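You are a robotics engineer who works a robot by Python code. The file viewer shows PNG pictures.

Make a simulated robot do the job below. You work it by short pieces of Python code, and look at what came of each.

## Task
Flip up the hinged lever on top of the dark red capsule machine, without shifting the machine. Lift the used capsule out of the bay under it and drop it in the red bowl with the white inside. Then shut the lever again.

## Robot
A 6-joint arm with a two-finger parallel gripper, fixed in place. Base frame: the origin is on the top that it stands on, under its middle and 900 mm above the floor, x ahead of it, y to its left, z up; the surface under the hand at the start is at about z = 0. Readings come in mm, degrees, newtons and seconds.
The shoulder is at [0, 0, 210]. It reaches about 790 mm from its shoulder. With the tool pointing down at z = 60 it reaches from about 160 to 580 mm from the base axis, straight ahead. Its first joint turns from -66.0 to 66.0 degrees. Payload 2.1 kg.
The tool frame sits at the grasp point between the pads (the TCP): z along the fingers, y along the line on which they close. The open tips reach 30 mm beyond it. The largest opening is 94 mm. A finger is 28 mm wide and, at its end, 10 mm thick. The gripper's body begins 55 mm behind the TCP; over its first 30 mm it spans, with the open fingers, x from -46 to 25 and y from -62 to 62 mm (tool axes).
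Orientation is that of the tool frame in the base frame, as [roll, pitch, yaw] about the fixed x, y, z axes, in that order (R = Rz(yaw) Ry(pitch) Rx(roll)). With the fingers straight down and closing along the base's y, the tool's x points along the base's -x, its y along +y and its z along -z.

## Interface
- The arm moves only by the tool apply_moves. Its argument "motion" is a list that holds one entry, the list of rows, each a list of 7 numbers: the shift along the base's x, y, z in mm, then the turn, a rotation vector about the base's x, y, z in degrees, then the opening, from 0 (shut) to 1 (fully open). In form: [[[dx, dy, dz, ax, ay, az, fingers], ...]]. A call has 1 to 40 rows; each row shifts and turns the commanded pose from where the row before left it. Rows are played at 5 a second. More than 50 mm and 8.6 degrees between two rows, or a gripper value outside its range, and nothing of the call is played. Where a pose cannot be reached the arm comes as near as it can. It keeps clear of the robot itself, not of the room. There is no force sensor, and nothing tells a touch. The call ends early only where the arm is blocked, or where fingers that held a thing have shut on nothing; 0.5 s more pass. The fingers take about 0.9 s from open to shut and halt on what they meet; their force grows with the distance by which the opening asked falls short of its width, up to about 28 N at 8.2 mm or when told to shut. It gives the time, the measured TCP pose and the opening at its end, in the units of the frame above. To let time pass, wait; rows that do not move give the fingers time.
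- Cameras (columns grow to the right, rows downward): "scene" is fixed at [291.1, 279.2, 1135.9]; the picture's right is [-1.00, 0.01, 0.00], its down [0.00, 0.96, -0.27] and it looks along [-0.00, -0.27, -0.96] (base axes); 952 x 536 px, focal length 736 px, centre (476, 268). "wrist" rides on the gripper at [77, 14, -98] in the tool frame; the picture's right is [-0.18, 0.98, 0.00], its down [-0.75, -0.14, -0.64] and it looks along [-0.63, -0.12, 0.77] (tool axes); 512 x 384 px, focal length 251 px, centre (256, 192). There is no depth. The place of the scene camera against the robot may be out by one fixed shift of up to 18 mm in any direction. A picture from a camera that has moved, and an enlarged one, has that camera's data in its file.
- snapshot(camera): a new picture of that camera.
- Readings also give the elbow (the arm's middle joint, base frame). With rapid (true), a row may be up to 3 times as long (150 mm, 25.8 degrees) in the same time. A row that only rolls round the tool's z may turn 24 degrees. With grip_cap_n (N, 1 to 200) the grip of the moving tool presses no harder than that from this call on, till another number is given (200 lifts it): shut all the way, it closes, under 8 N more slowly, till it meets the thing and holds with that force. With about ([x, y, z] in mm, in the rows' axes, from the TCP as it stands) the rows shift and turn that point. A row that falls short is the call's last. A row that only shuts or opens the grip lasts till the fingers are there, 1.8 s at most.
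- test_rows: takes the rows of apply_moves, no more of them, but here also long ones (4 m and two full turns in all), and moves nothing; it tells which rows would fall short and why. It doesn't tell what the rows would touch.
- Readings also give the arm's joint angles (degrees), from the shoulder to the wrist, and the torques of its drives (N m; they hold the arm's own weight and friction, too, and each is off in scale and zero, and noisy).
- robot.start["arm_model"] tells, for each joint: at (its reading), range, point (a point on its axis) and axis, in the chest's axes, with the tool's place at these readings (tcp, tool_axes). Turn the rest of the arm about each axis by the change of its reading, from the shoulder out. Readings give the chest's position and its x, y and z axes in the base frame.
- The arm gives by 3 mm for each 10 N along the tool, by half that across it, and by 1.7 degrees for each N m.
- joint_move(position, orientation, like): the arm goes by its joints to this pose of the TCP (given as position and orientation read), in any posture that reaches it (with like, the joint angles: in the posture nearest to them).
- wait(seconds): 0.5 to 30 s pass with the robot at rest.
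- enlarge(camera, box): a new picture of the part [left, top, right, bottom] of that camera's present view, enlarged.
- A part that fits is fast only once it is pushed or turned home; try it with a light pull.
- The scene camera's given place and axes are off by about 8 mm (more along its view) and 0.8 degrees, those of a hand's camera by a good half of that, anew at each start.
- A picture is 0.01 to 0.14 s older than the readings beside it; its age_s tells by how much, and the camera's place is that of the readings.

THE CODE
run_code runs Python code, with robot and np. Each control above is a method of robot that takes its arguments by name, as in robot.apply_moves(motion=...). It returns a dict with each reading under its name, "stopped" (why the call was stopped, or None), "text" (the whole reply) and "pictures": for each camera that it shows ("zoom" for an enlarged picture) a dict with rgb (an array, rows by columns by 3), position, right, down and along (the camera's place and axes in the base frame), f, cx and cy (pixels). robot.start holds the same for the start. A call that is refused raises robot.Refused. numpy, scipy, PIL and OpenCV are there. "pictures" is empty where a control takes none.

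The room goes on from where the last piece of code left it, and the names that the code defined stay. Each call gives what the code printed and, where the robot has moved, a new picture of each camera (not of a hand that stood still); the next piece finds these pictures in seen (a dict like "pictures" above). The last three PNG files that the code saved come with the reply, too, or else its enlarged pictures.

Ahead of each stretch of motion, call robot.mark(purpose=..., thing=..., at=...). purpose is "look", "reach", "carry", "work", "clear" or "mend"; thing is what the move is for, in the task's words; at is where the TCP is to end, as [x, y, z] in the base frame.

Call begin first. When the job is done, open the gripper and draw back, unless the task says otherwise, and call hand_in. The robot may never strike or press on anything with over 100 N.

Request:
begin()

```text
The code runs in /workdir/runs/start0.
time_s: 0.0
position: [434.5, -74.2, 371.5]
orientation: [180.0, 0.0, -180.0]
width: 94.1
joint angles: [9.6, 35.2, 0.0, 52.0, 0.0, 90.0, -9.7]
joint torques: [0.21, -10.46, -0.28, -6.17, 0.01, 0.02, -0.13]
elbow: [142.8, -23.4, 414.2]
chest position: [-0.0, -0.1, 210.4]
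chest axes: [[1.0, 0.0, 0.0], [0.0, 1.0, 0.0], [0.0, 0.0, 1.0]]
at 0 s; pictures: scene, wrist
```

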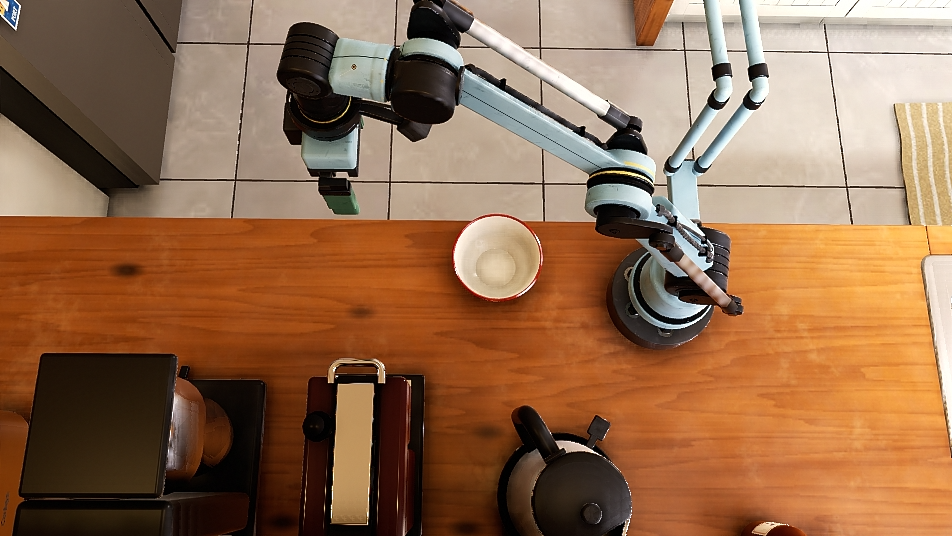

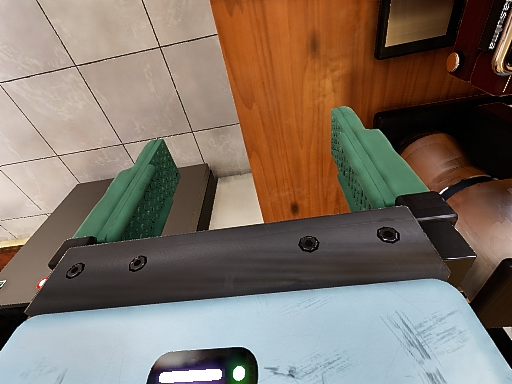

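```python
import json
s=robot.start
for k,v in s.items():
    if k not in('pictures',): print(k,v)
for c,p in s['pictures'].items():
    print(c,{k:v for k,v in p.items() if k!='rgb'})
r=robot.enlarge(camera='scene',box=[270,336,470,536])
print({k:v for k,v in r['pictures']['zoom'].items() if k!='rgb'}, r['pictures']['zoom']['rgb'].shape)
r2=robot.enlarge(camera='wrist',box=[352,0,512,120])
r3=robot.enlarge(camera='scene',box=[310,345,410,420])
```

```text
stopped None
text time_s: 0.0
position: [434.5, -74.2, 371.5]
orientation: [180.0, 0.0, -180.0]
width: 94.1
joint angles: [9.6, 35.2, 0.0, 52.0, 0.0, 90.0, -9.7]
joint torques: [0.21, -10.46, -0.28, -6.17, 0.01, 0.02, -0.13]
elbow: [142.8, -23.4, 414.2]
chest position: [-0.0, -0.1, 210.4]
chest axes: [[1.0, 0.0, 0.0], [0.0, 1.0, 0.0], [0.0, 0.0, 1.0]]
time_s 0.0
position [434.5, -74.2, 371.5]
orientation [180.0, 0.0, -180.0]
width 94.1
joint angles [9.6, 35.2, 0.0, 52.0, 0.0, 90.0, -9.7]
joint torques [0.21, -10.46, -0.28, -6.17, 0.01, 0.02, -0.13]
elbow [142.8, -23.4, 414.2]
chest position [-0.0, -0.1, 210.4]
chest axes [[1.0, 0.0, 0.0], [0.0, 1.0, 0.0], [0.0, 0.0, 1.0]]
arm_model {'at': [9.65, 35.21, 0.0, 52.01, 0.0, 90.0, -9.65], 'range': [[-64.0, 64.0], [-52.0, 84.0], [0.0, 0.0], [28.0, 167.0], [-164.0, 164.0], [-115.0, 115.0], [-172.0, 172.0]], 'point': [[0.0, 0.0, -110.0], [0.0, 0.0, 0.0], [42.6, -7.2, 61.3], [142.1, -24.2, 204.3], [336.4, -57.2, 358.1], [434.9, -73.9, 358.1], [434.9, -73.9, 297.1]], 'axis': [[0.0, 0.0, -1.0], [0.0, 0.0, 0.0], [0.0, 0.0, 0.0], [0.0, 0.0, 0.0], [0.9859, -0.1676, 0.0], [0.1676, 0.9859, -0.0001], [0.0, -0.0001, -1.0]], 'slides': [False, False, False, False, False, False, False], 'tcp': [435.0, -74.0, 162.1], 'tool_axes': [[-1.0, 0.0, 0.0], [0.0, 1.0, -0.0001], [0.0, -0.0001, -1.0]]}
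scene {'position': array([ 291.1,  279.2, 1135.9]), 'right': array([-1.    ,  0.0051,  0.    ]), 'down': array([ 0.0049,  0.9639, -0.2662]), 'along': array([-0.0013, -0.2662, -0.9639]), 'f': 736.3, 'cx': 476.0, 'cy': 268.0, 'age_s': 0.094}
wrist {'position': array([356.9, -58.3, 471.3]), 'right': array([0.185 , 0.9827, 0.0013]), 'down': array([ 0.7532, -0.1426,  0.6422]), 'along': array([ 0.6314, -0.1178, -0.7665]), 'f': 251.3, 'cx': 256.0, 'cy': 192.0, 'age_s': 0.043}
{'position': array([ 291.1,  279.2, 1135.9]), 'right': array([-1.    ,  0.0051,  0.    ]), 'down': array([ 0.0049,  0.9639, -0.2662]), 'along': array([-0.0013, -0.2662, -0.9639]), 'f': 1973.3, 'cx': 760.1, 'cy': -182.2, 'age_s': 0.094} (536, 952, 3)
at 0 s; pictures: 002_zoom.png, 003_zoom.png, 004_zoom.png
```

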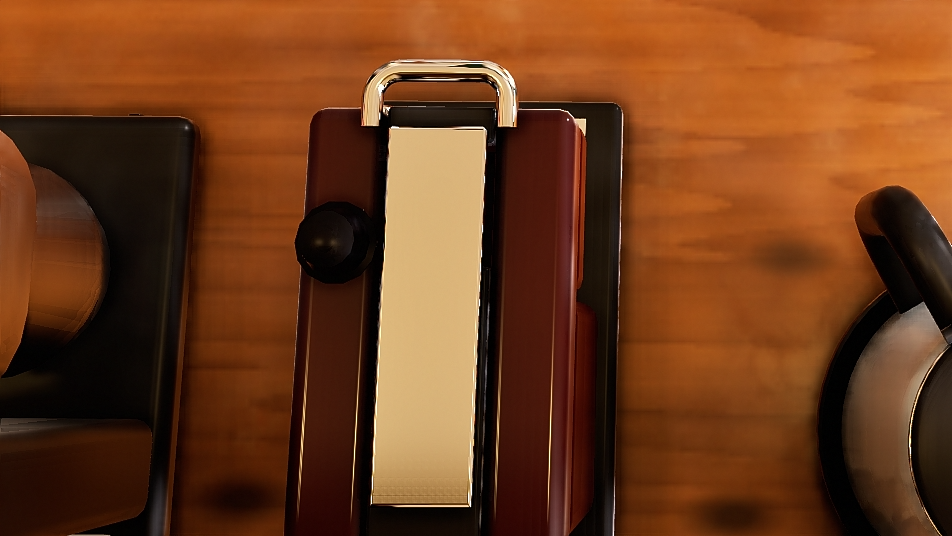

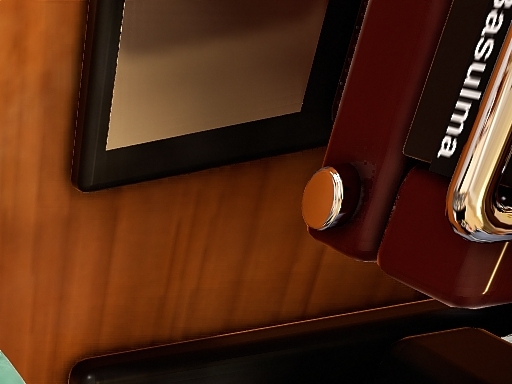

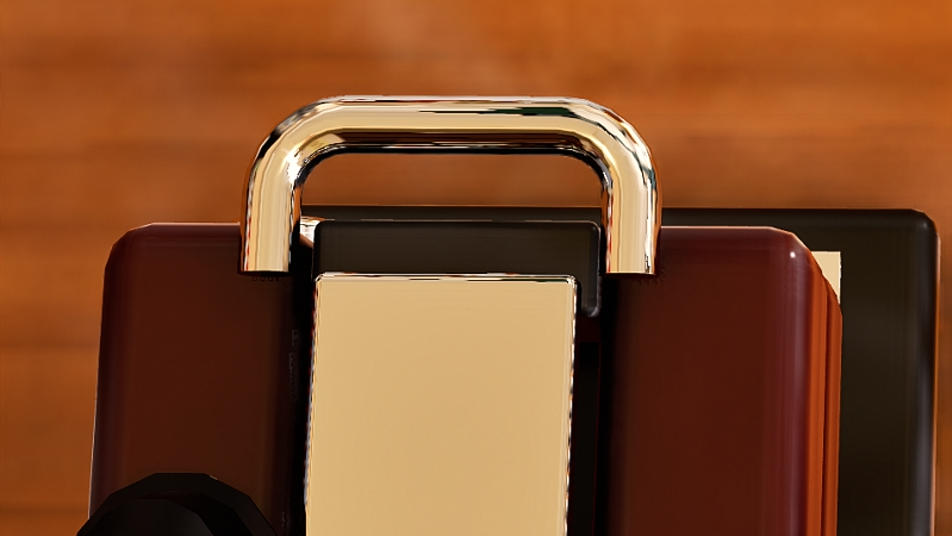

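```python
from PIL import Image
def ray(p,u,v):
    d=np.array(p['along'])+np.array(p['right'])*(u-p['cx'])/p['f']+np.array(p['down'])*(v-p['cy'])/p['f']
    return np.array(p['position'],float),d/np.linalg.norm(d)
def atz(p,u,v,z):
    o,d=ray(p,u,v); return o+d*(z-o[2])/d[2]
def tri(*rs):
    A=np.zeros((3,3));b=np.zeros(3)
    for o,d in rs:
        M=np.eye(3)-np.outer(d,d);A+=M;b+=M@o
    X=np.linalg.solve(A,b)
    return X,[round(float(np.linalg.norm(np.cross(X-o,d))),1) for o,d in rs]
def proj(p,X):
    d=np.array(X,float)-p['position']; z=d@p['along']
    return np.array([p['cx']+p['f']*(d@p['right'])/z,p['cy']+p['f']*(d@p['down'])/z])
np.set_printoptions(precision=1,suppress=True)
S0=s['pictures']['scene'];W0=s['pictures']['wrist']
Zs=r['pictures']['zoom'];Zw=r2['pictures']['zoom'];Zh=r3['pictures']['zoom']
print('handle corner',tri(ray(Zh,290,140),ray(Zw,478,218)))
print('body top corner',tri(ray(Zh,115,235),ray(Zw,470,305)))
print('bowl',atz(S0,498,257,70),atz(S0,495,268,5), atz(S0,452,257,70),atz(S0,543,257,70))
print('base',atz(S0,660,298,0),atz(S0,660,298,20))
a=robot.enlarge(camera='scene',box=[290,456,430,536])
b=robot.enlarge(camera='scene',box=[420,200,580,310])
c=robot.enlarge(camera='wrist',box=[412,10,512,110])
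```

```text
handle corner (array([462.7, 151.5, 222.3]), [4.2, 4.2])
body top corner (array([494. , 167.1, 213.8]), [4.4, 4.4])
bowl [256.4 -32.2  70. ] [259.3 -33.    5. ] [325.8 -32.6  70. ] [188.5 -31.9  70. ]
base [-1.4 16.2  0. ] [ 3.8 20.9 20. ]
at 0 s; pictures: 005_zoom.png, 006_zoom.png, 007_zoom.png
```

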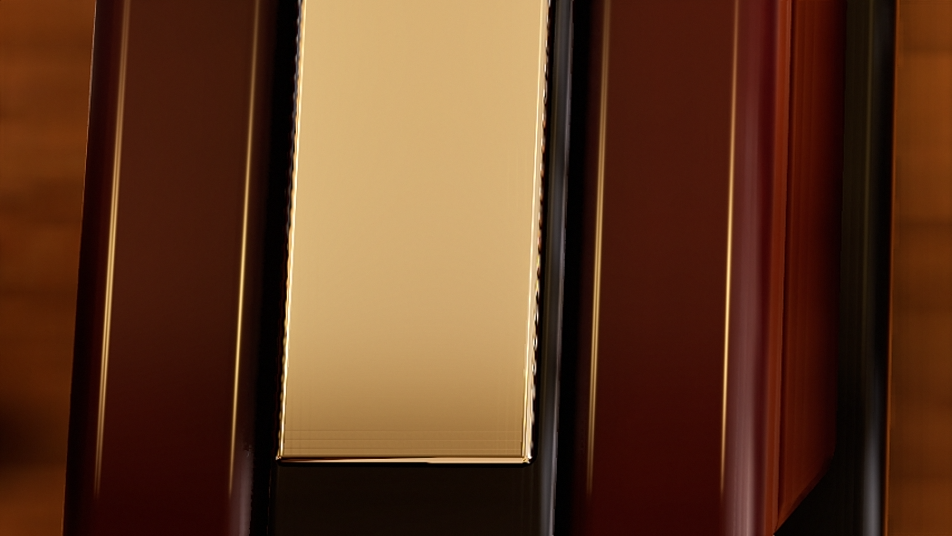

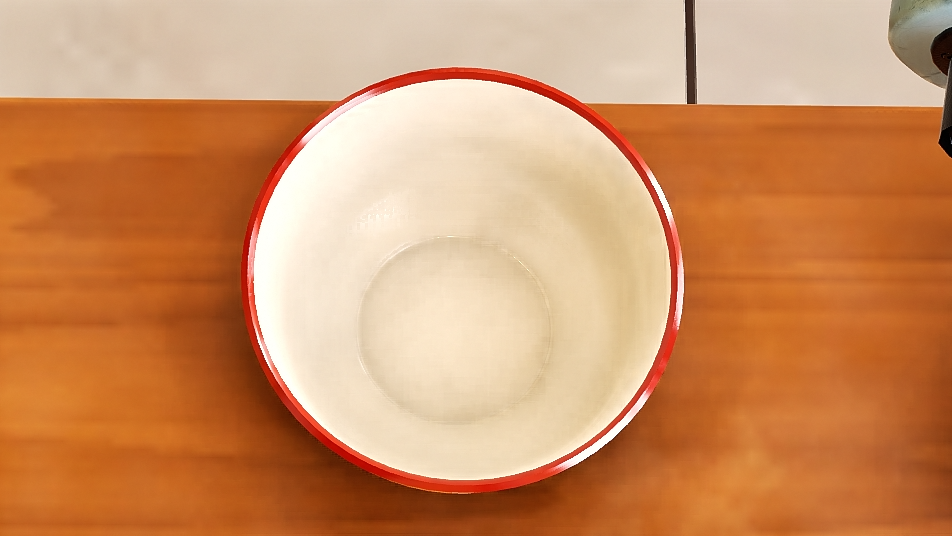

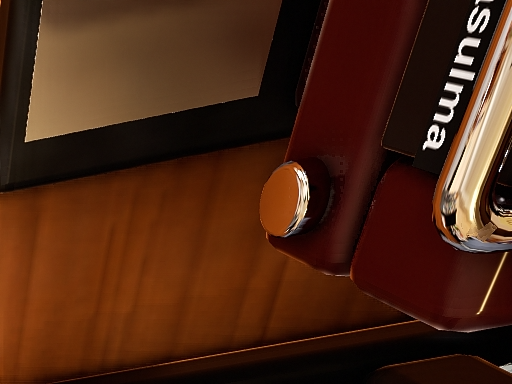

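```python
a=robot.enlarge(camera='scene',box=[290,150,400,225])['pictures']['zoom']
for X in [(434.5+14,-74.2+47,341.5),(434.5-14,-74.2+47,341.5),(434.5+14,-74.2+57,341.5),(434.5-14,-74.2+57,341.5)]:
    print(proj(a,X), proj(W0,X))
b=robot.enlarge(camera='scene',box=[580,230,750,360])['pictures']['zoom']
print(proj(b,(0,0,0)),proj(b,(80,0,0)),proj(b,(0,80,0)))
for X in [(434.5+14,-74.2-47,341.5),(434.5-14,-74.2-47,341.5),(434.5+14,-74.2-57,341.5),(434.5-14,-74.2-57,341.5)]:
    print(proj(W0,X))
c=robot.enlarge(camera='wrist',box=[60,60,460,260])
```

```text
[424.7 327.1] [333.4 161.3]
[598.7 326.2] [333.9 118.3]
[421.9 385.5] [350.2 158.7]
[596.4 384.7] [352.9 115. ]
[448.6 239.3] [241.  240.3] [463.6 444.7]
[187.3 183.8]
[170.2 146.7]
[172.9 186. ]
[154.2 149.5]
at 0 s; pictures: 008_zoom.png, 009_zoom.png, 010_zoom.png
```

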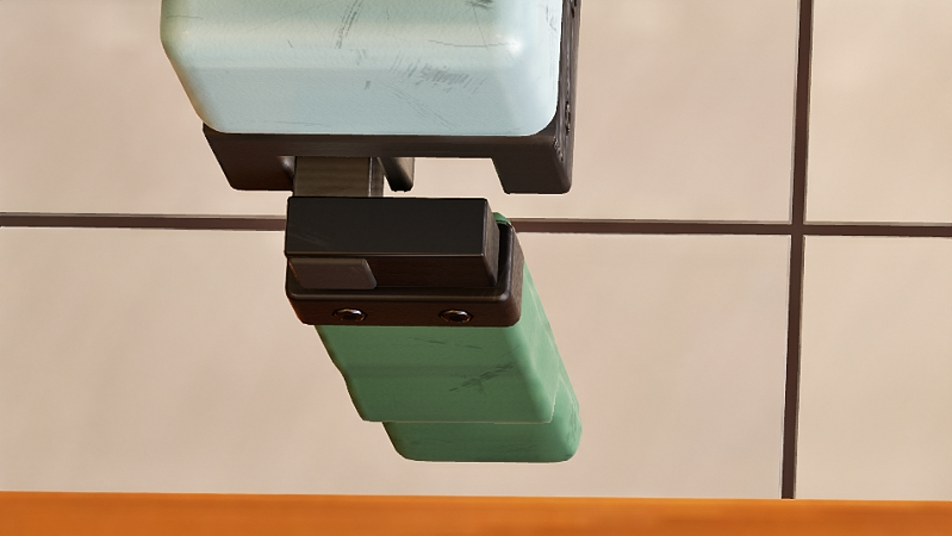

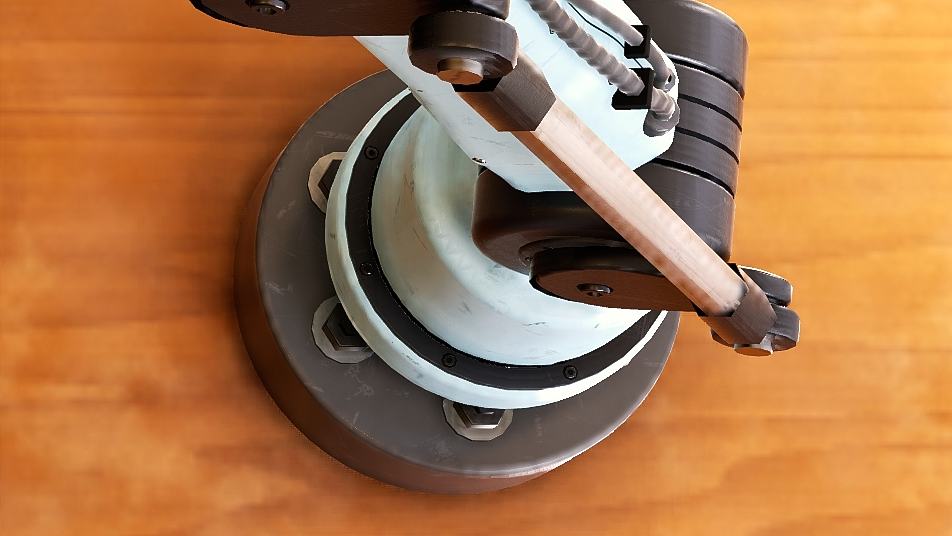

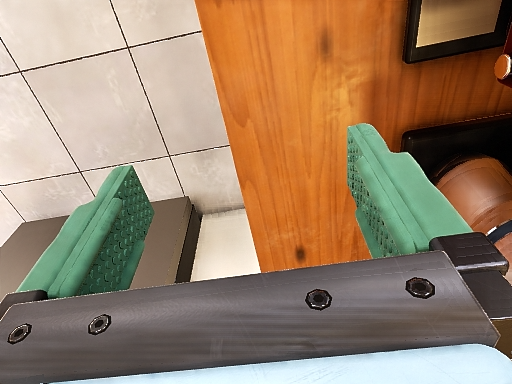

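```python
from scipy.spatial.transform import Rotation as Rot, Slerp
R0=Rot.from_euler('xyz',[180,0,180],degrees=True)
def Rt(t): return Rot.from_euler('x',t,degrees=True)*R0
cur={'p':np.array([434.5,-74.2,371.5]),'R':R0,'g':1.0}
def mkrows(wps,step=25,ang=6,start=None):
    c=dict(start or cur); rows=[]
    for w in wps:
        p,R,g=w[:3]; st=w[3] if len(w)>3 else step
        p=np.array(p,float); rv=(R*c['R'].inv()).as_rotvec(degrees=True)
        n=int(max(1,np.ceil(np.linalg.norm(p-c['p'])/st-1e-6),np.ceil(np.linalg.norm(rv)/ang-1e-6)))
        for i in range(n):
            rows.append([*map(float,(p-c['p'])/n),*map(float,rv/n),float(c['g']+(g-c['g'])*(i+1)/n)])
        c={'p':p,'R':R,'g':g}
    return rows,c
log=[]
def go(wps,step=25,ang=6,**kw):
    global cur
    rows,c=mkrows(wps,step,ang)
    r=robot.apply_moves(motion=[rows],**kw)
    cur=c; log.append(r); print(len(rows),'rows'); print(r['text']); print('cmd',c['p'],'stopped',r['stopped'])
    return r
def test(wps,step=50,ang=8.5):
    rows,c=mkrows(wps,step,ang); print(len(rows),robot.test_rows(motion=[rows])['text'])
test([((435,40,295),Rt(45),0.6),((435,125,228),Rt(60),0.3),((435,180,365),Rt(45),0.3),((435,325,425),Rt(30),0.3),((435,380,415),Rt(30),0.3)])
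robot.mark(purpose='reach',thing='lever of the capsule machine',at=[435,40,295])
r=go([((435,40,295),Rt(45),0.6)])
W1=r['pictures'].get('wrist');print(r['pictures'].keys())
```

```text
18 would fall short: row 15, 16, 17, 18 (row 15: the arm is stretched; short by 27.0 mm and 2.0 degrees; no clear posture reaches the last pose from here; it does with the tool turned by [21.0, -18.0, -11.0] degrees about the base axes)
8 rows
time_s: 2.1
position: [435.7, 39.3, 297.4]
orientation: [134.9, 0.0, 179.9]
width: 56.0
joint angles: [12.7, 22.7, 0.0, 91.4, 44.4, 98.9, -9.0]
joint torques: [-0.05, -9.18, -0.32, -7.19, 0.7, 0.18, -0.12]
elbow: [92.5, -20.2, 440.1]
joints allow a turn about the tool's z of: [180.0, -160.0]
chest position: [-0.0, -0.1, 210.4]
chest axes: [[1.0, 0.0, 0.0], [0.0, 1.0, 0.0], [0.0, 0.0, 1.0]]
cmd [435.  40. 295.] stopped None
dict_keys([])
at 2 s; pictures: scene, wrist
```

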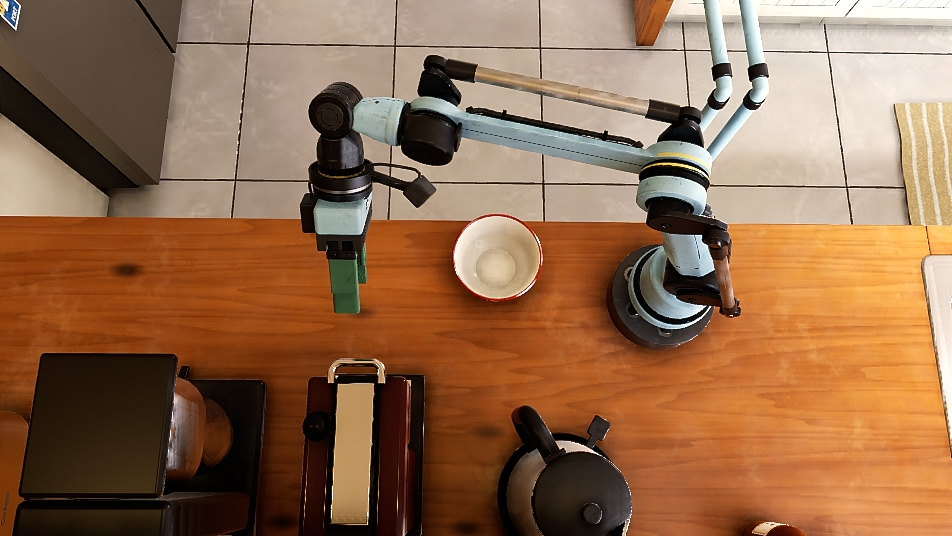

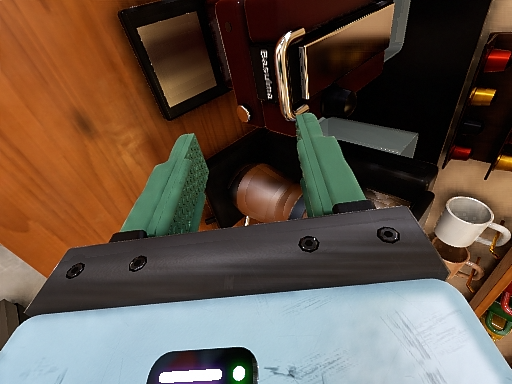

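```python
W1=seen['wrist'];S1=seen['scene']
def zoom(cam,box,save=None,k=2):
    z=robot.enlarge(camera=cam,box=box)['pictures']['zoom']
    if save:
        im=Image.fromarray(z['rgb']); 
        if cam=='wrist':
            im=im.resize((im.width*k,im.height*k),Image.LANCZOS)
            z=dict(z,rgb=np.array(im),f=z['f']*k,cx=z['cx']*k,cy=z['cy']*k)
        im.save(save)
    return z
Z1a=zoom('wrist',[220,15,370,135],'a.png')
Z1b=zoom('wrist',[320,0,430,80],'b.png')
Z1s=zoom('scene',[290,250,430,400],'c.png')
print({k:v for k,v in Z1a.items() if k!='rgb'})
```

```text
{'position': array([357.9, -19.1, 376. ]), 'right': array([0.2, 0.7, 0.7]), 'down': array([ 0.8, -0.6,  0.4]), 'along': array([ 0.6,  0.5, -0.6]), 'f': 1608.2, 'cx': 262.4, 'cy': 1132.8, 'age_s': 0.035}
at 2 s; pictures: a.png, b.png, c.png
```

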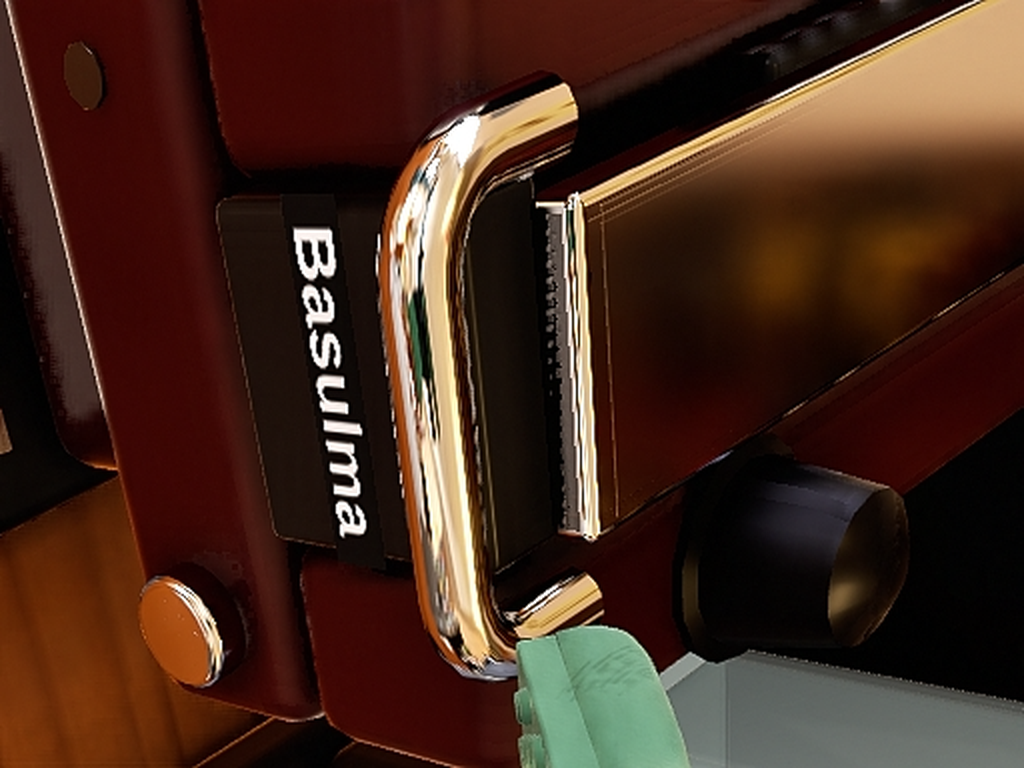

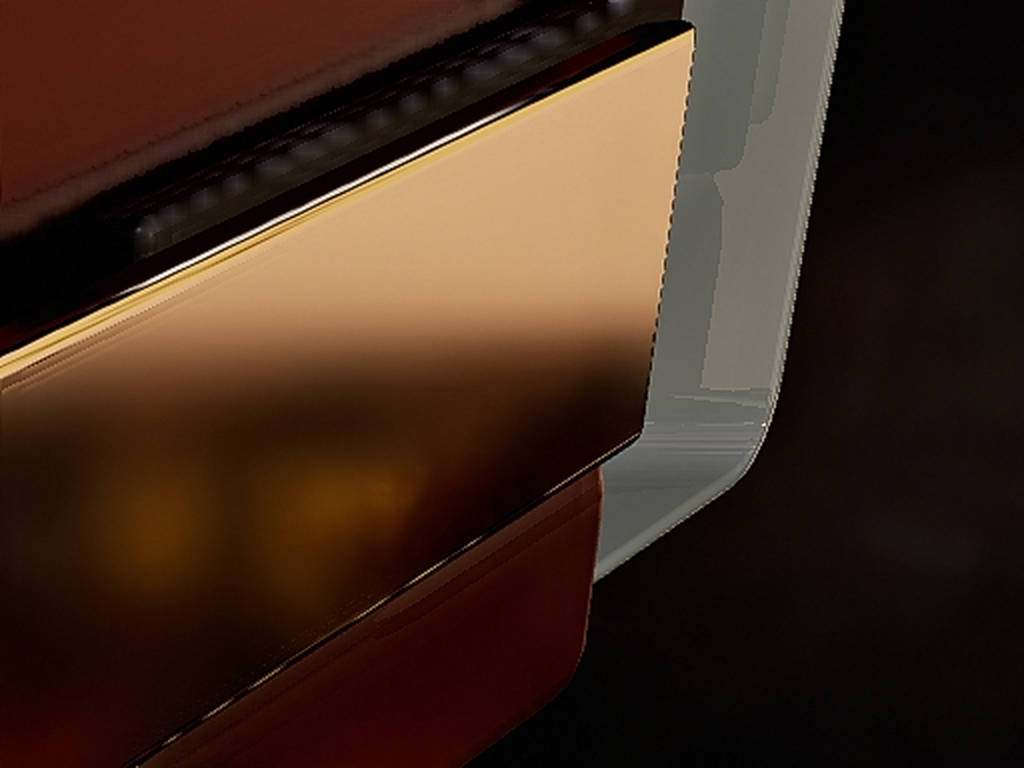

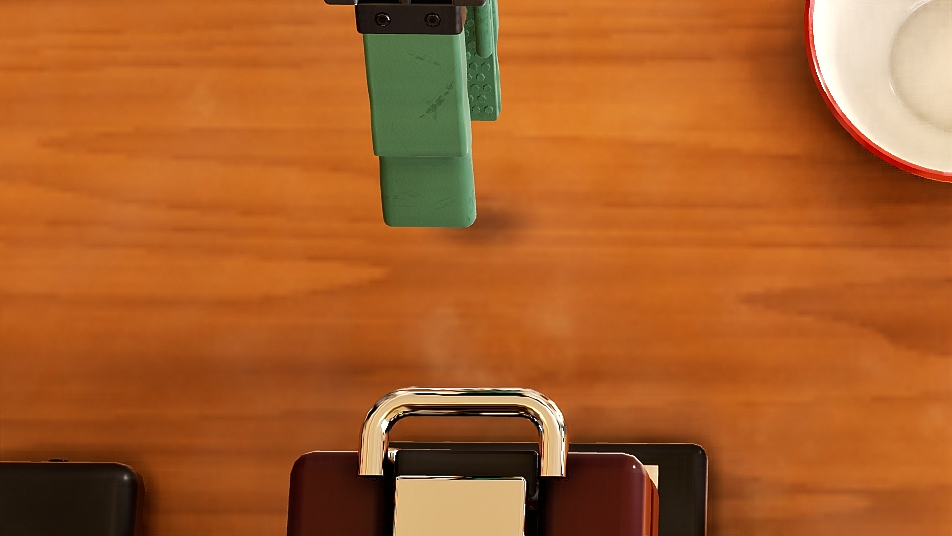

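```python
Z1f=zoom('wrist',[160,90,330,210],'a.png')
Z1t=zoom('wrist',[100,0,260,130],'b.png')
Zr=zoom('scene',[290,456,430,536])
Z1k=zoom('scene',[100,230,400,340],'c.png')
Z0f=c['pictures']['zoom']; Z0s=a; Z0b=b
```

```text
at 2 s; pictures: a.png, b.png, c.png
```

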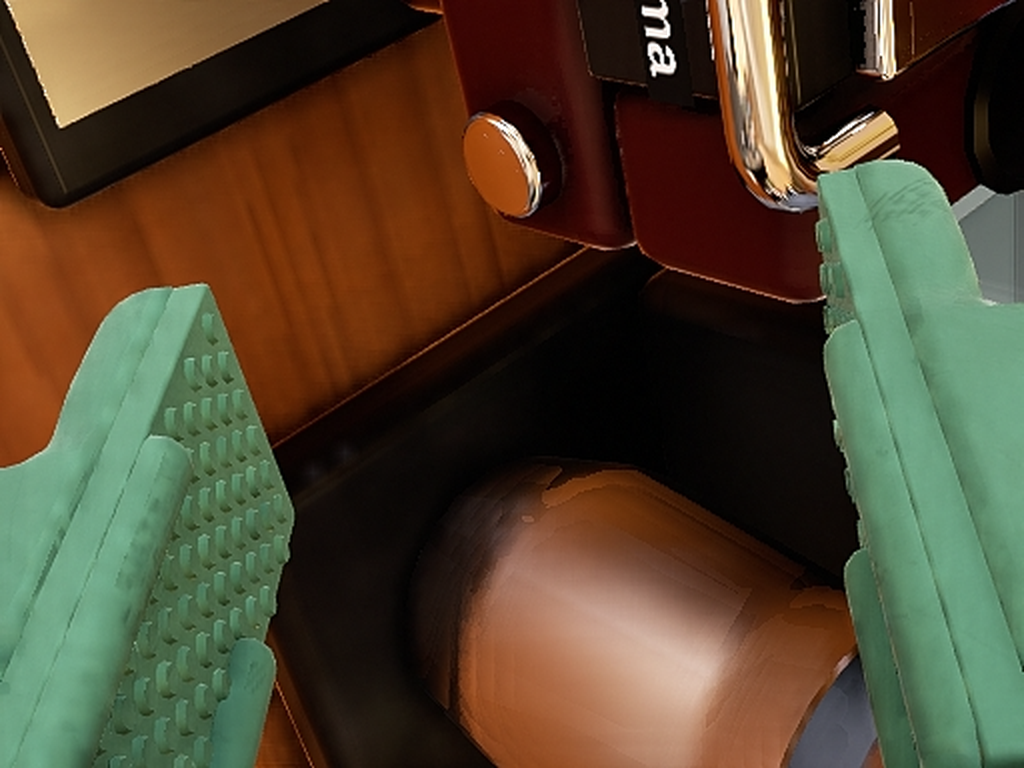

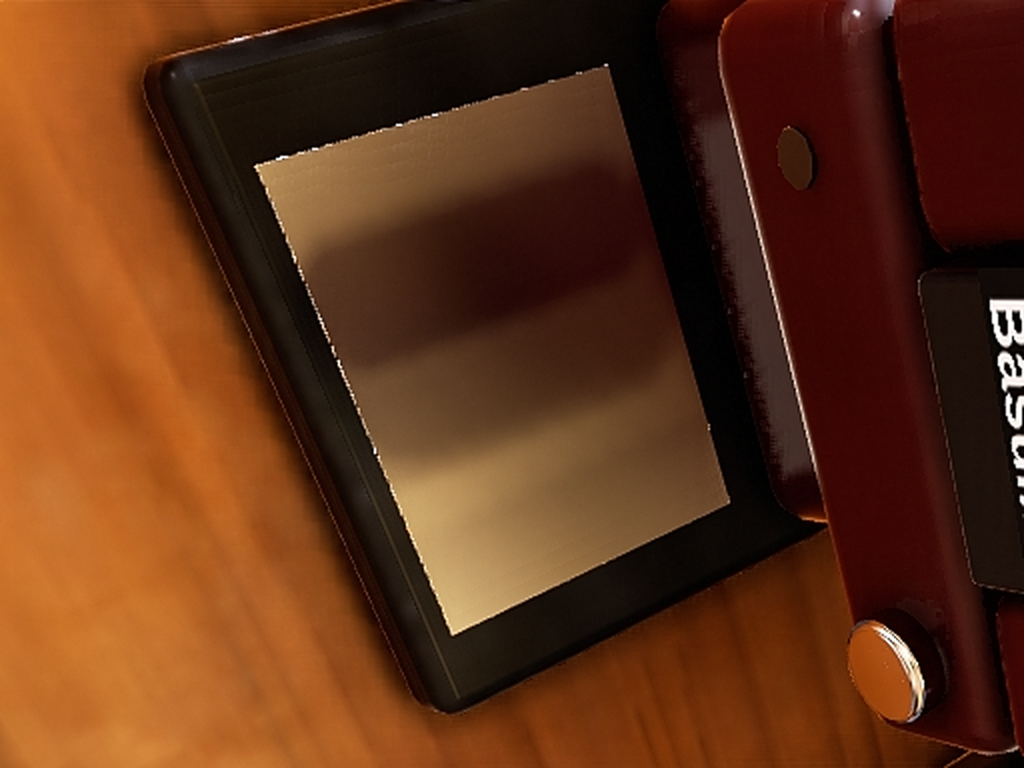

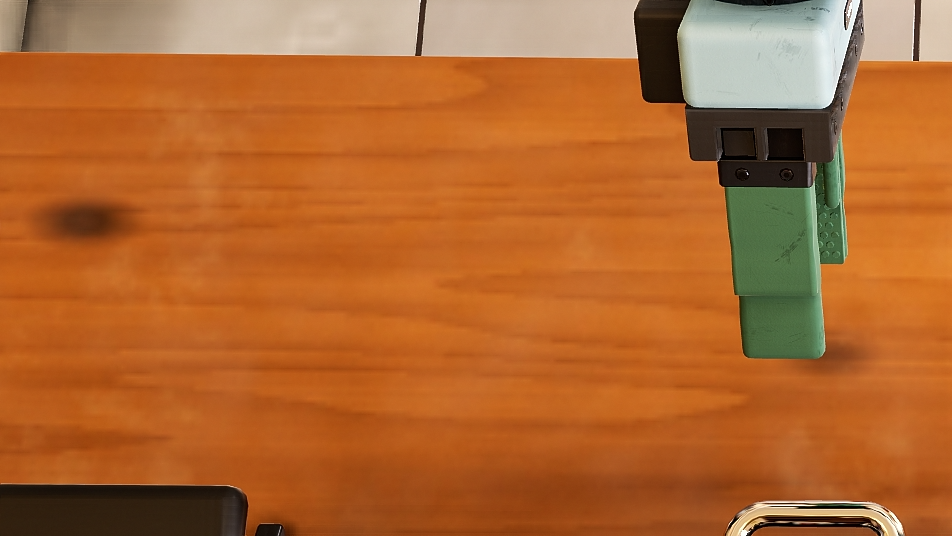

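```python
from scipy.optimize import least_squares
def corr(p,e):
    A=np.array([p['right'],p['down'],p['along']]).T
    A2=A@Rot.from_rotvec(e[3:],degrees=True).as_matrix()
    return dict(p,position=np.array(p['position'])+A@e[:3],right=A2[:,0],down=A2[:,1],along=A2[:,2])
def isS(p): return p['position'][2]>1000
def toolpt(r,q): return np.array(r['position'])+Rot.from_euler('xyz',r['orientation'],degrees=True).apply(q)
r1=log[0]
obs={'P1':[(Z1a,578,197),(Zh,575,277)],'P2':[(Z1a,597,538),(Zh,316,276)],
'P3':[(Z1b,694,30),(Zr,531,461)],'P4':[(Z1b,642,433),(Zr,278,459)],
'btn':[(Z1a,176,632),(Zw,319,199)],
'T1':[(Z1t,452,636),(Zw,107,150)],'T2':[(Z1t,730,502),(Zw,301,111)],'T3':[(Z1t,255,165),(Zh,840,252)],
'k1':[(Z0f,300,254),(Z1k,84,220)],'k2':[(Z0f,290,43),(S0,360.5,312.5)],
'L1':[(Z1a,563,108),(Zh,631,274)],'L2':[(Z1a,589,603),(Zh,264,272)]}
known=[(Z1f,207,285,toolpt(r1,(13,-29,30)),2),(Z1f,294,512,toolpt(r1,(-13,-29,30)),2),(Z1f,818,177,toolpt(r1,(13,29,30)),2),
(Z0f,348,127,toolpt(s,(13,48,30)),2),(Z0f,132,164,toolpt(s,(13,-48,30)),2),(Z0f,154,210,toolpt(s,(-13,-48,30)),2),(Z0f,347,182,toolpt(s,(-13,48,30)),2),
(Z0s,487,461,toolpt(s,(0,56.5,29)),1),(Z1s,429,227,toolpt(r1,(0,37,29)),1),(Z1s,498,121,toolpt(r1,(13,-29,30)),1),(Z0b,447,285,np.zeros(3),1.5)]
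zfix={'k1':0,'k2':0}
same=[('T1','T2'),('T1','T3'),('P1','P2'),('P3','P4'),('L1','L2')]
def fit():
    global eS,eW,PT
    names=list(obs)
    x0=np.r_[np.zeros(12),np.concatenate([tri(*[ray(*o) for o in obs[n]])[0] for n in names])]
    def res(x,show=False):
        out=[];E={True:x[:6],False:x[6:12]};P={n:x[12+3*i:15+3*i] for i,n in enumerate(names)}
        for n in names:
            for p,u,v in obs[n]:
                f0=736.3 if isS(p) else 251.3
                d=(proj(corr(p,E[bool(isS(p))]),P[n])-(u,v))*f0/p['f']
                out+=list(d/(1.2 if n[0]=='k' else 0.5))
                if show: print(n,d,end='; ')
        for p,u,v,X,sg in known:
            f0=736.3 if isS(p) else 251.3
            d=(proj(corr(p,E[bool(isS(p))]),X)-(u,v))*f0/p['f'];out+=list(d/sg)
            if show: print('known',d,end='; ')
        out+=list(x[:6]/[8,8,12,.6,.6,.6])+list(x[6:12]/[3,3,4,.5,.5,.5])
        for n,z in zfix.items(): out.append((P[n][2]-z)/2)
        for m,n in same: out.append((P[m][2]-P[n][2])/0.7)
        return np.array(out)
    o=least_squares(res,x0);res(o.x,True)
    eS,eW=o.x[:6],o.x[6:12];PT={n:o.x[12+3*i:15+3*i] for i,n in enumerate(names)}
    print('\ncost',o.cost,eS.round(2).tolist(),eW.round(2).tolist())
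    for n in names: print(n,PT[n])
fit()
def C(p): return corr(p,eS if isS(p) else eW)
print('bar',tri(ray(C(Z1a),432,400),ray(C(Zh),455,124)))
```

```text
P1 [ 0.  -0.2]; P1 [-0.3 -0.1]; P2 [-0.   0.4]; P2 [0.5 0.2]; P3 [ 0.1 -0.3]; P3 [-0.4 -0.1]; P4 [-0.2  0.3]; P4 [0.3 0.2]; btn [ 0.2 -0.2]; btn [-0.2  0.1]; T1 [0.6 0.2]; T1 [-0.6 -0.6]; T2 [1.  0.1]; T2 [-0.7 -0.5]; T3 [-0.2 -0.3]; T3 [-0.5  0.2]; k1 [-5.   1.1]; k1 [0.2 3.2]; k2 [9.6 2.3]; k2 [ 3.1 -8.7]; L1 [ 0.  -0.1]; L1 [-0.1 -0. ]; L2 [0.  0.3]; L2 [0.4 0.2]; known [-0.8  1.4]; known [-0.9  1.3]; known [3.2 0.6]; known [-0.8 -1.5]; known [-3.4  0.7]; known [-3.   0.9]; known [-0.3 -2.3]; known [-0.4 -0.2]; known [-0.4 -0.8]; known [-1.1  0.9]; known [0.2 3.5]; 
cost 108.79218202646919 [-9.84, 3.98, 19.98, 1.28, 0.71, -0.11] [2.21, 3.9, 4.09, -0.44, 0.54, 0.35]
P1 [409.6 158.1 246.1]
P2 [451.2 158.1 246.2]
P3 [410.9 314.7 246.3]
P4 [452.  314.4 246.7]
btn [475.6 151.1 161.3]
T1 [477.3 126.1  39. ]
T2 [477.5 212.5  38.9]
T3 [382.1 125.2  39.1]
k1 [832.3 -50.2   1.5]
k2 [460.9  -1.2  -5.9]
L1 [400.4 157.6 245. ]
L2 [460.1 157.2 245. ]
bar (array([427.8, 132.9, 242.1]), [3.0, 3.0])
at 2 s; pictures: none, as the robot has not moved
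```

```python
import cv2
k2=obs.pop('k2');zfix.pop('k2');fit()
def ortho(p,z,x0=350,x1=900,y0=-150,y1=200,k=1.6):
    X,Y=np.meshgrid(np.arange(x1,x0,-1/k),np.arange(y0,y1,1/k))
    D=np.stack([X,Y,0*X+z],-1)-p['position'];Z=D@p['along']
    return cv2.remap(p['rgb'],(p['cx']-.5+p['f']*(D@p['right'])/Z).astype('f4'),(p['cy']-.5+p['f']*(D@p['down'])/Z).astype('f4'),cv2.INTER_CUBIC)
Image.fromarray(np.vstack([ortho(C(S0),0),ortho(C(W0),0)])).save('a.png')
print('bar',tri(ray(C(Z1a),432,400),ray(C(Zh),455,124)))
```

```text
P1 [ 0.  -0.1]; P1 [-0.2 -0.1]; P2 [-0.   0.3]; P2 [0.4 0.2]; P3 [ 0.1 -0.4]; P3 [-0.5 -0.1]; P4 [-0.2  0.2]; P4 [0.3 0.1]; btn [-0.1  0.1]; btn [ 0.1 -0.1]; T1 [ 0.2 -0.2]; T1 [-0.3  0. ]; T2 [ 0.2 -0.1]; T2 [-0.2 -0. ]; T3 [0.  0.1]; T3 [0.1 0. ]; k1 [-0.8  0.7]; k1 [0.2 0.6]; L1 [-0.  0.]; L1 [0. 0.]; L2 [0.  0.2]; L2 [0.2 0.1]; known [0.9 0.8]; known [0.4 0.2]; known [3.3 1.2]; known [-0.7 -0.7]; known [-1.  -0.3]; known [-1.1 -0.7]; known [-0.3 -2. ]; known [-0.1  0. ]; known [-0.2 -1.3]; known [-0.8 -0.3]; known [-0.2  0.5]; 
cost 13.43036464503712 [-5.82, -12.52, 15.27, 0.18, 0.48, -0.35] [4.36, 3.56, 2.04, -0.77, -0.31, -0.33]
P1 [409.9 159.6 242.6]
P2 [452.3 159.8 242.7]
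P3 [411.3 318.5 240. ]
P4 [453.2 318.4 240.4]
btn [472.6 143.2 165.7]
T1 [483.3 128.4  17.1]
T2 [483.1 218.1  17.1]
T3 [383.2 128.1  17.1]
k1 [836.3 -46.5   0.1]
L1 [400.5 159.1 241.5]
L2 [461.4 158.9 241.5]
bar (array([428.5, 134.4, 238.6]), [3.0, 3.0])
at 2 s; pictures: a.png
```

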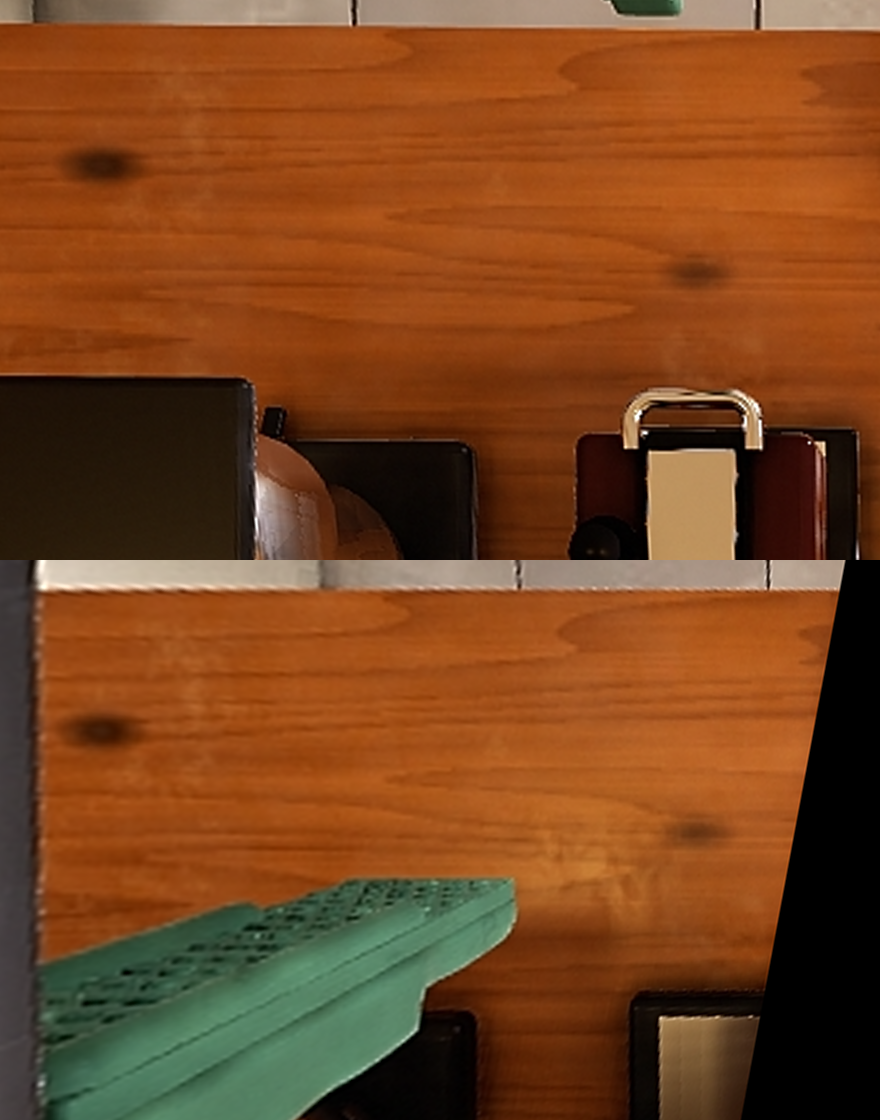

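```python
obs['k2']=[(W0,*proj(C(W0),(464.4,20,0))),(S0,*proj(C(S0),(464.4,20,0)))];zfix['k2']=0
same.append(('P1','P3'));fit()
cur['p']=cur['p']+[0.5,0.2,0.6]
robot.mark(purpose='reach',thing='lever of the capsule machine',at=[431,118,244])
r2_=go([((431,90,254),Rt(70),0.26)],step=18,ang=6)
Z2a=zoom('wrist',[170,50,330,170],'a.png')
Z2b=zoom('wrist',[240,0,420,135],'b.png')
Z2s=zoom('scene',[300,320,420,400],'c.png')
```

```text
P1 [-0.3 -0.1]; P1 [-0.2  0.2]; P2 [-0.1  0.3]; P2 [0.3 0.3]; P3 [ 0.4 -0.3]; P3 [-0.5 -0.3]; P4 [-0.   0.2]; P4 [0.3 0.1]; btn [-0.  0.]; btn [ 0. -0.]; T1 [ 0.3 -0.2]; T1 [-0.4 -0. ]; T2 [ 0.3 -0.1]; T2 [-0.3 -0.1]; T3 [0.  0.1]; T3 [0.1 0. ]; k1 [-0.9  0.8]; k1 [0.3 0.7]; L1 [-0.  0.]; L1 [0. 0.]; L2 [0.  0.2]; L2 [0.2 0.1]; k2 [-0.3  0.1]; k2 [0.1 0.3]; known [0.8 1. ]; known [0.4 0.5]; known [3.6 1. ]; known [-0.4 -0.9]; known [-1.2 -0. ]; known [-1.3 -0.2]; known [ 0.  -2.1]; known [-0.1 -0.3]; known [-0.2 -1.4]; known [-0.8 -0.5]; known [-0.   0.3]; 
cost 15.547599999696311 [-7.14, -13.98, 17.01, 0.07, 0.54, -0.4] [3.63, 3.88, 2.52, -0.6, -0.1, -0.15]
P1 [409.9 160.  242.5]
P2 [452.2 160.  242.8]
P3 [411.  318.  241.7]
P4 [452.7 318.  241.8]
btn [473.2 145.2 164.3]
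T1 [482.4 129.4  19. ]
T2 [482.2 219.   19. ]
T3 [382.8 128.8  19. ]
k1 [834.9 -45.1   0.1]
L1 [400.5 159.2 241.8]
L2 [461.2 159.  241.8]
k2 [463.9  21.2   0.2]
5 rows
time_s: 3.5
position: [430.4, 90.3, 253.3]
orientation: [109.8, 0.2, 179.8]
width: 24.1
joint angles: [12.3, 27.7, 0.0, 116.4, 69.8, 101.3, -4.3]
joint torques: [0.11, -9.25, -0.14, -6.38, 1.13, 0.14, -0.11]
elbow: [115.7, -23.5, 433.3]
joints allow a turn about the tool's z of: [170.0, -160.0]
chest position: [-0.0, -0.1, 210.4]
chest axes: [[1.0, 0.0, 0.0], [0.0, 1.0, 0.0], [0.0, 0.0, 1.0]]
cmd [431.  90. 254.] stopped None
at 4 s; pictures: scene, wrist, a.png, b.png, c.png
```

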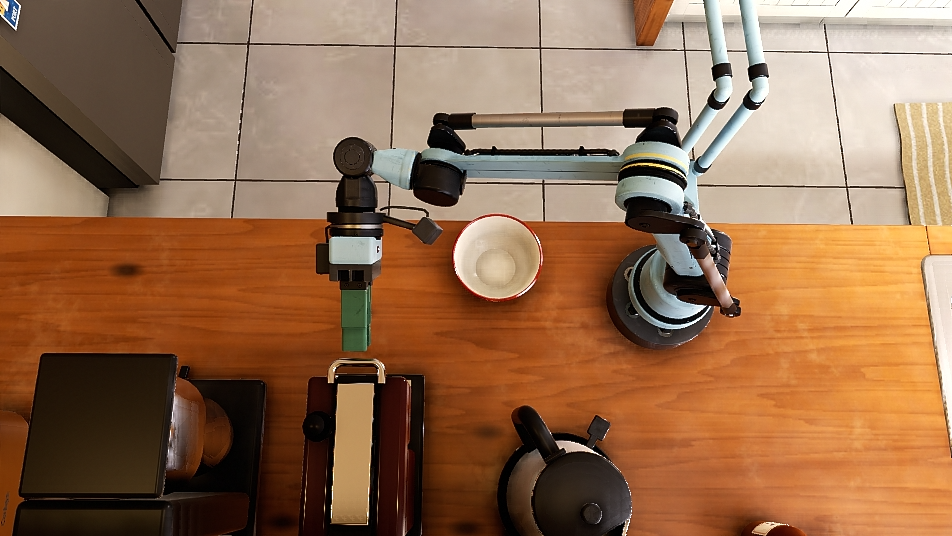

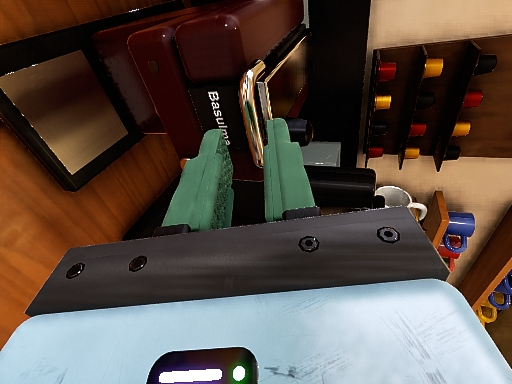

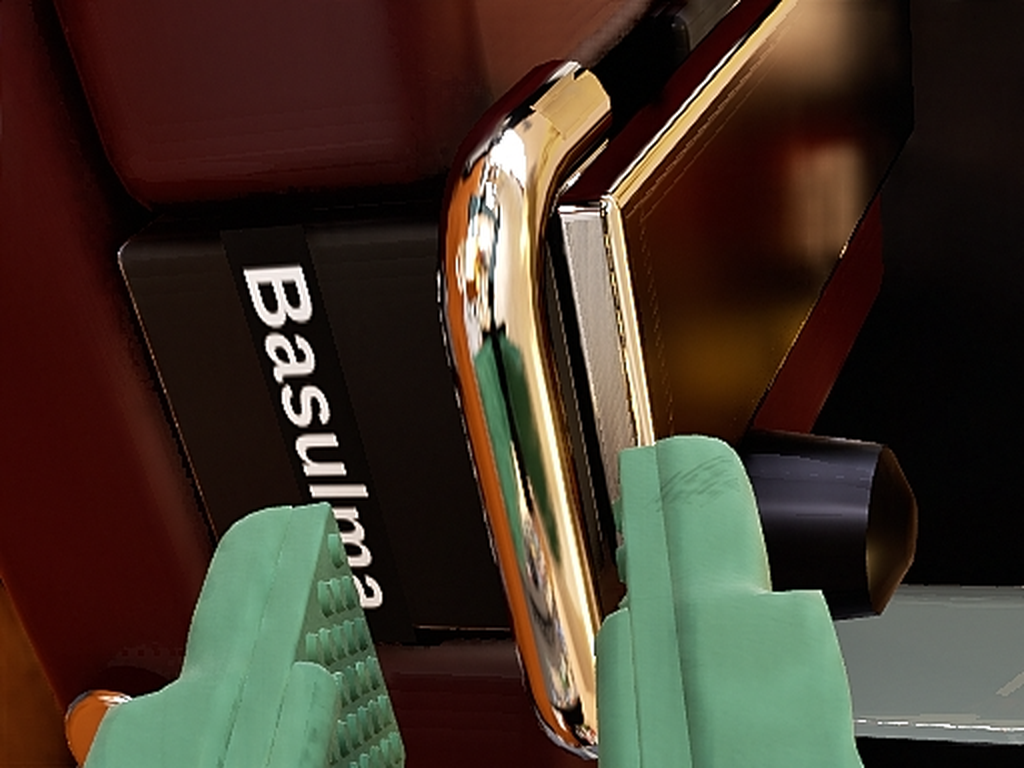

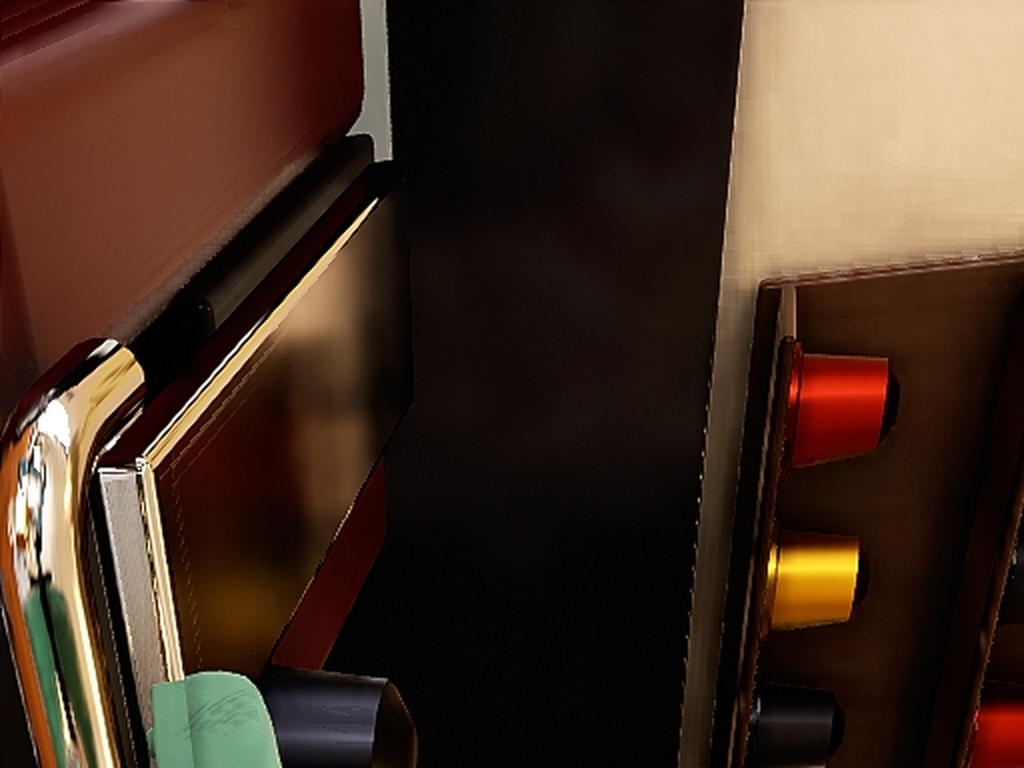

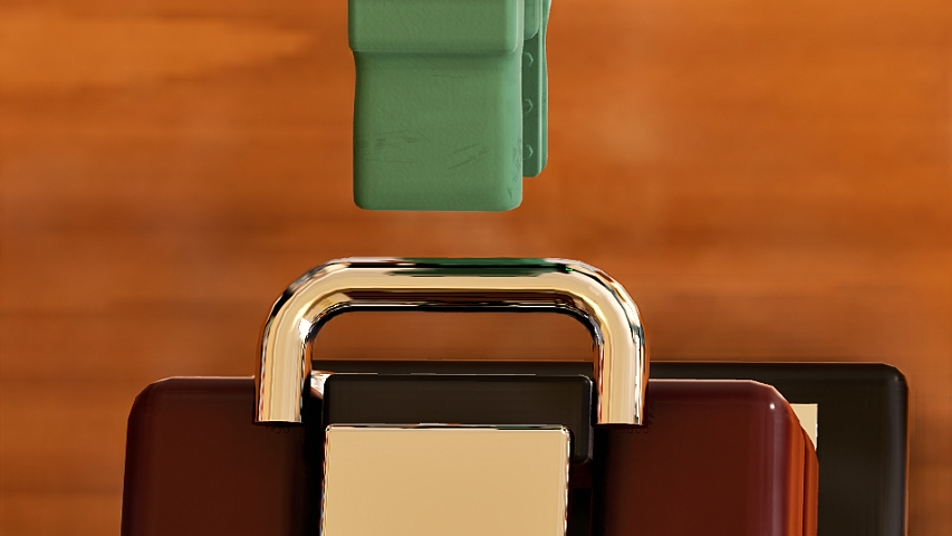

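```python
W2=seen['wrist']
obs['P1'].append((Z2a,612,200));obs['P3'].append((Z2b,406,170))
obs['B']=[(Z2a,243,268),(Z1a,294,227)];obs['B2']=[(Z2a,302,265),(Z1a,332,227)]
obs['T1'].append((W2,72,175));obs['T2'].append((W2,129,134))
known+=[(Z2a,329,503,toolpt(r2_,(13,-13,30)),2),(Z2a,621,449,toolpt(r2_,(13,13,30)),2),(Z2s,437,210,toolpt(r2_,(0,20,30)),1),(Z2s,547,176,toolpt(r2_,(13,-13,30)),1)]
fit()
def yz(p,u,v):
    o,d=ray(C(p),u,v); n=np.array([-d[2],d[1]]);n/=np.linalg.norm(n); return o[1:],n
def barfit(pairs):
    A=[];b=[]
    for p,e1,e2 in pairs:
        o,n1=yz(p,*e1);_,n2=yz(p,*e2);n=n1+n2;n/=np.linalg.norm(n);A.append(n);b.append(n@o)
    X=np.linalg.lstsq(np.array(A),np.array(b),rcond=None)[0]
    print('bar',X,'res',np.array(A)@X-b,'dia',[round(float(abs((yz(p,*e1)[1]-yz(p,*e2)[1])@(X-yz(p,*e1)[0]))),1) for p,e1,e2 in pairs]);return X
bar=barfit([(Z2a,(484,505),(575,490)),(Z1a,(398,450),(472,425)),(Z2s,(450,258),(450,311))])
print('front',atz(C(Z2s),450,375,233),'slot',atz(C(Z2s),590,465,233))
print(tri(ray(C(Z2b),205,300),ray(C(Z1b),147,228)))
print(tri(ray(C(Z2a),558,207),ray(C(Z1a),537,203)))
```

```text
P1 [-0.6 -0.1]; P1 [-0.2  0.3]; P1 [ 0.3 -0. ]; P2 [-0.2  0.2]; P2 [0.3 0.3]; P3 [0.2 0.3]; P3 [-0.7 -0.3]; P3 [ 0.1 -0.9]; P4 [-0.   0.3]; P4 [0.4 0.1]; btn [ 0.  -0.1]; btn [-0.1  0. ]; T1 [ 0.7 -0.5]; T1 [-0.2 -0.3]; T1 [-0.1  0.6]; T2 [0.6 0.1]; T2 [-0.2  0. ]; T2 [-0.4 -0.1]; T3 [0.1 0.2]; T3 [ 0.3 -0. ]; k1 [-0.7  1. ]; k1 [0.4 0.6]; L1 [-0.  0.]; L1 [0.1 0. ]; L2 [0.  0.1]; L2 [0.2 0. ]; k2 [-0.2  0.2]; k2 [0.2 0.2]; B [-0.   0.2]; B [ 0.1 -0.2]; B2 [-0.   0.1]; B2 [ 0.  -0.1]; known [0.4 1. ]; known [-0.   0.3]; known [2.3 1.2]; known [-2.  -0.7]; known [-1.3  0. ]; known [-1.5 -0.4]; known [-1.3 -2.1]; known [-0.1 -0.5]; known [-0.2 -1.9]; known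 [-0.9 -0.9]; known [-1.2 -0.1]; known [ 1.4 -0.7]; known [ 2.2 -0.4]; known [0.9 0.3]; known [-0.8  0.4]; 
cost 24.48707204623723 [-7.64, -12.78, 13.42, 0.12, 0.62, -0.38] [4.51, 4.29, 1.54, -0.51, -0.24, -0.17]
P1 [409.7 161.  242.2]
P2 [452.2 160.9 242.6]
P3 [411.2 319.5 241.5]
P4 [452.7 319.5 241.6]
btn [473.2 146.1 163.6]
T1 [482.  130.4  17.3]
T2 [482.3 220.3  17.4]
T3 [382.  129.3  17.3]
k1 [835.2 -45.3  -0.1]
L1 [400.2 160.1 241.8]
L2 [461.2 159.8 241.8]
k2 [463.3  21.5   0.1]
B [410.3 150.  204.3]
B2 [410.2 149.7 211.6]
bar [134.8 239. ] res [ 0.1 -0.1  0. ] dia [9.0, 9.3, 9.5]
front [432.5 150.2 233. ] slot [406.7 166.3 233. ]
(array([408.4, 223.3, 230.6]), [0.3, 0.3])
(array([410.6, 162.2, 235.5]), [0.2, 0.2])
at 4 s; pictures: none, as the robot has not moved
```

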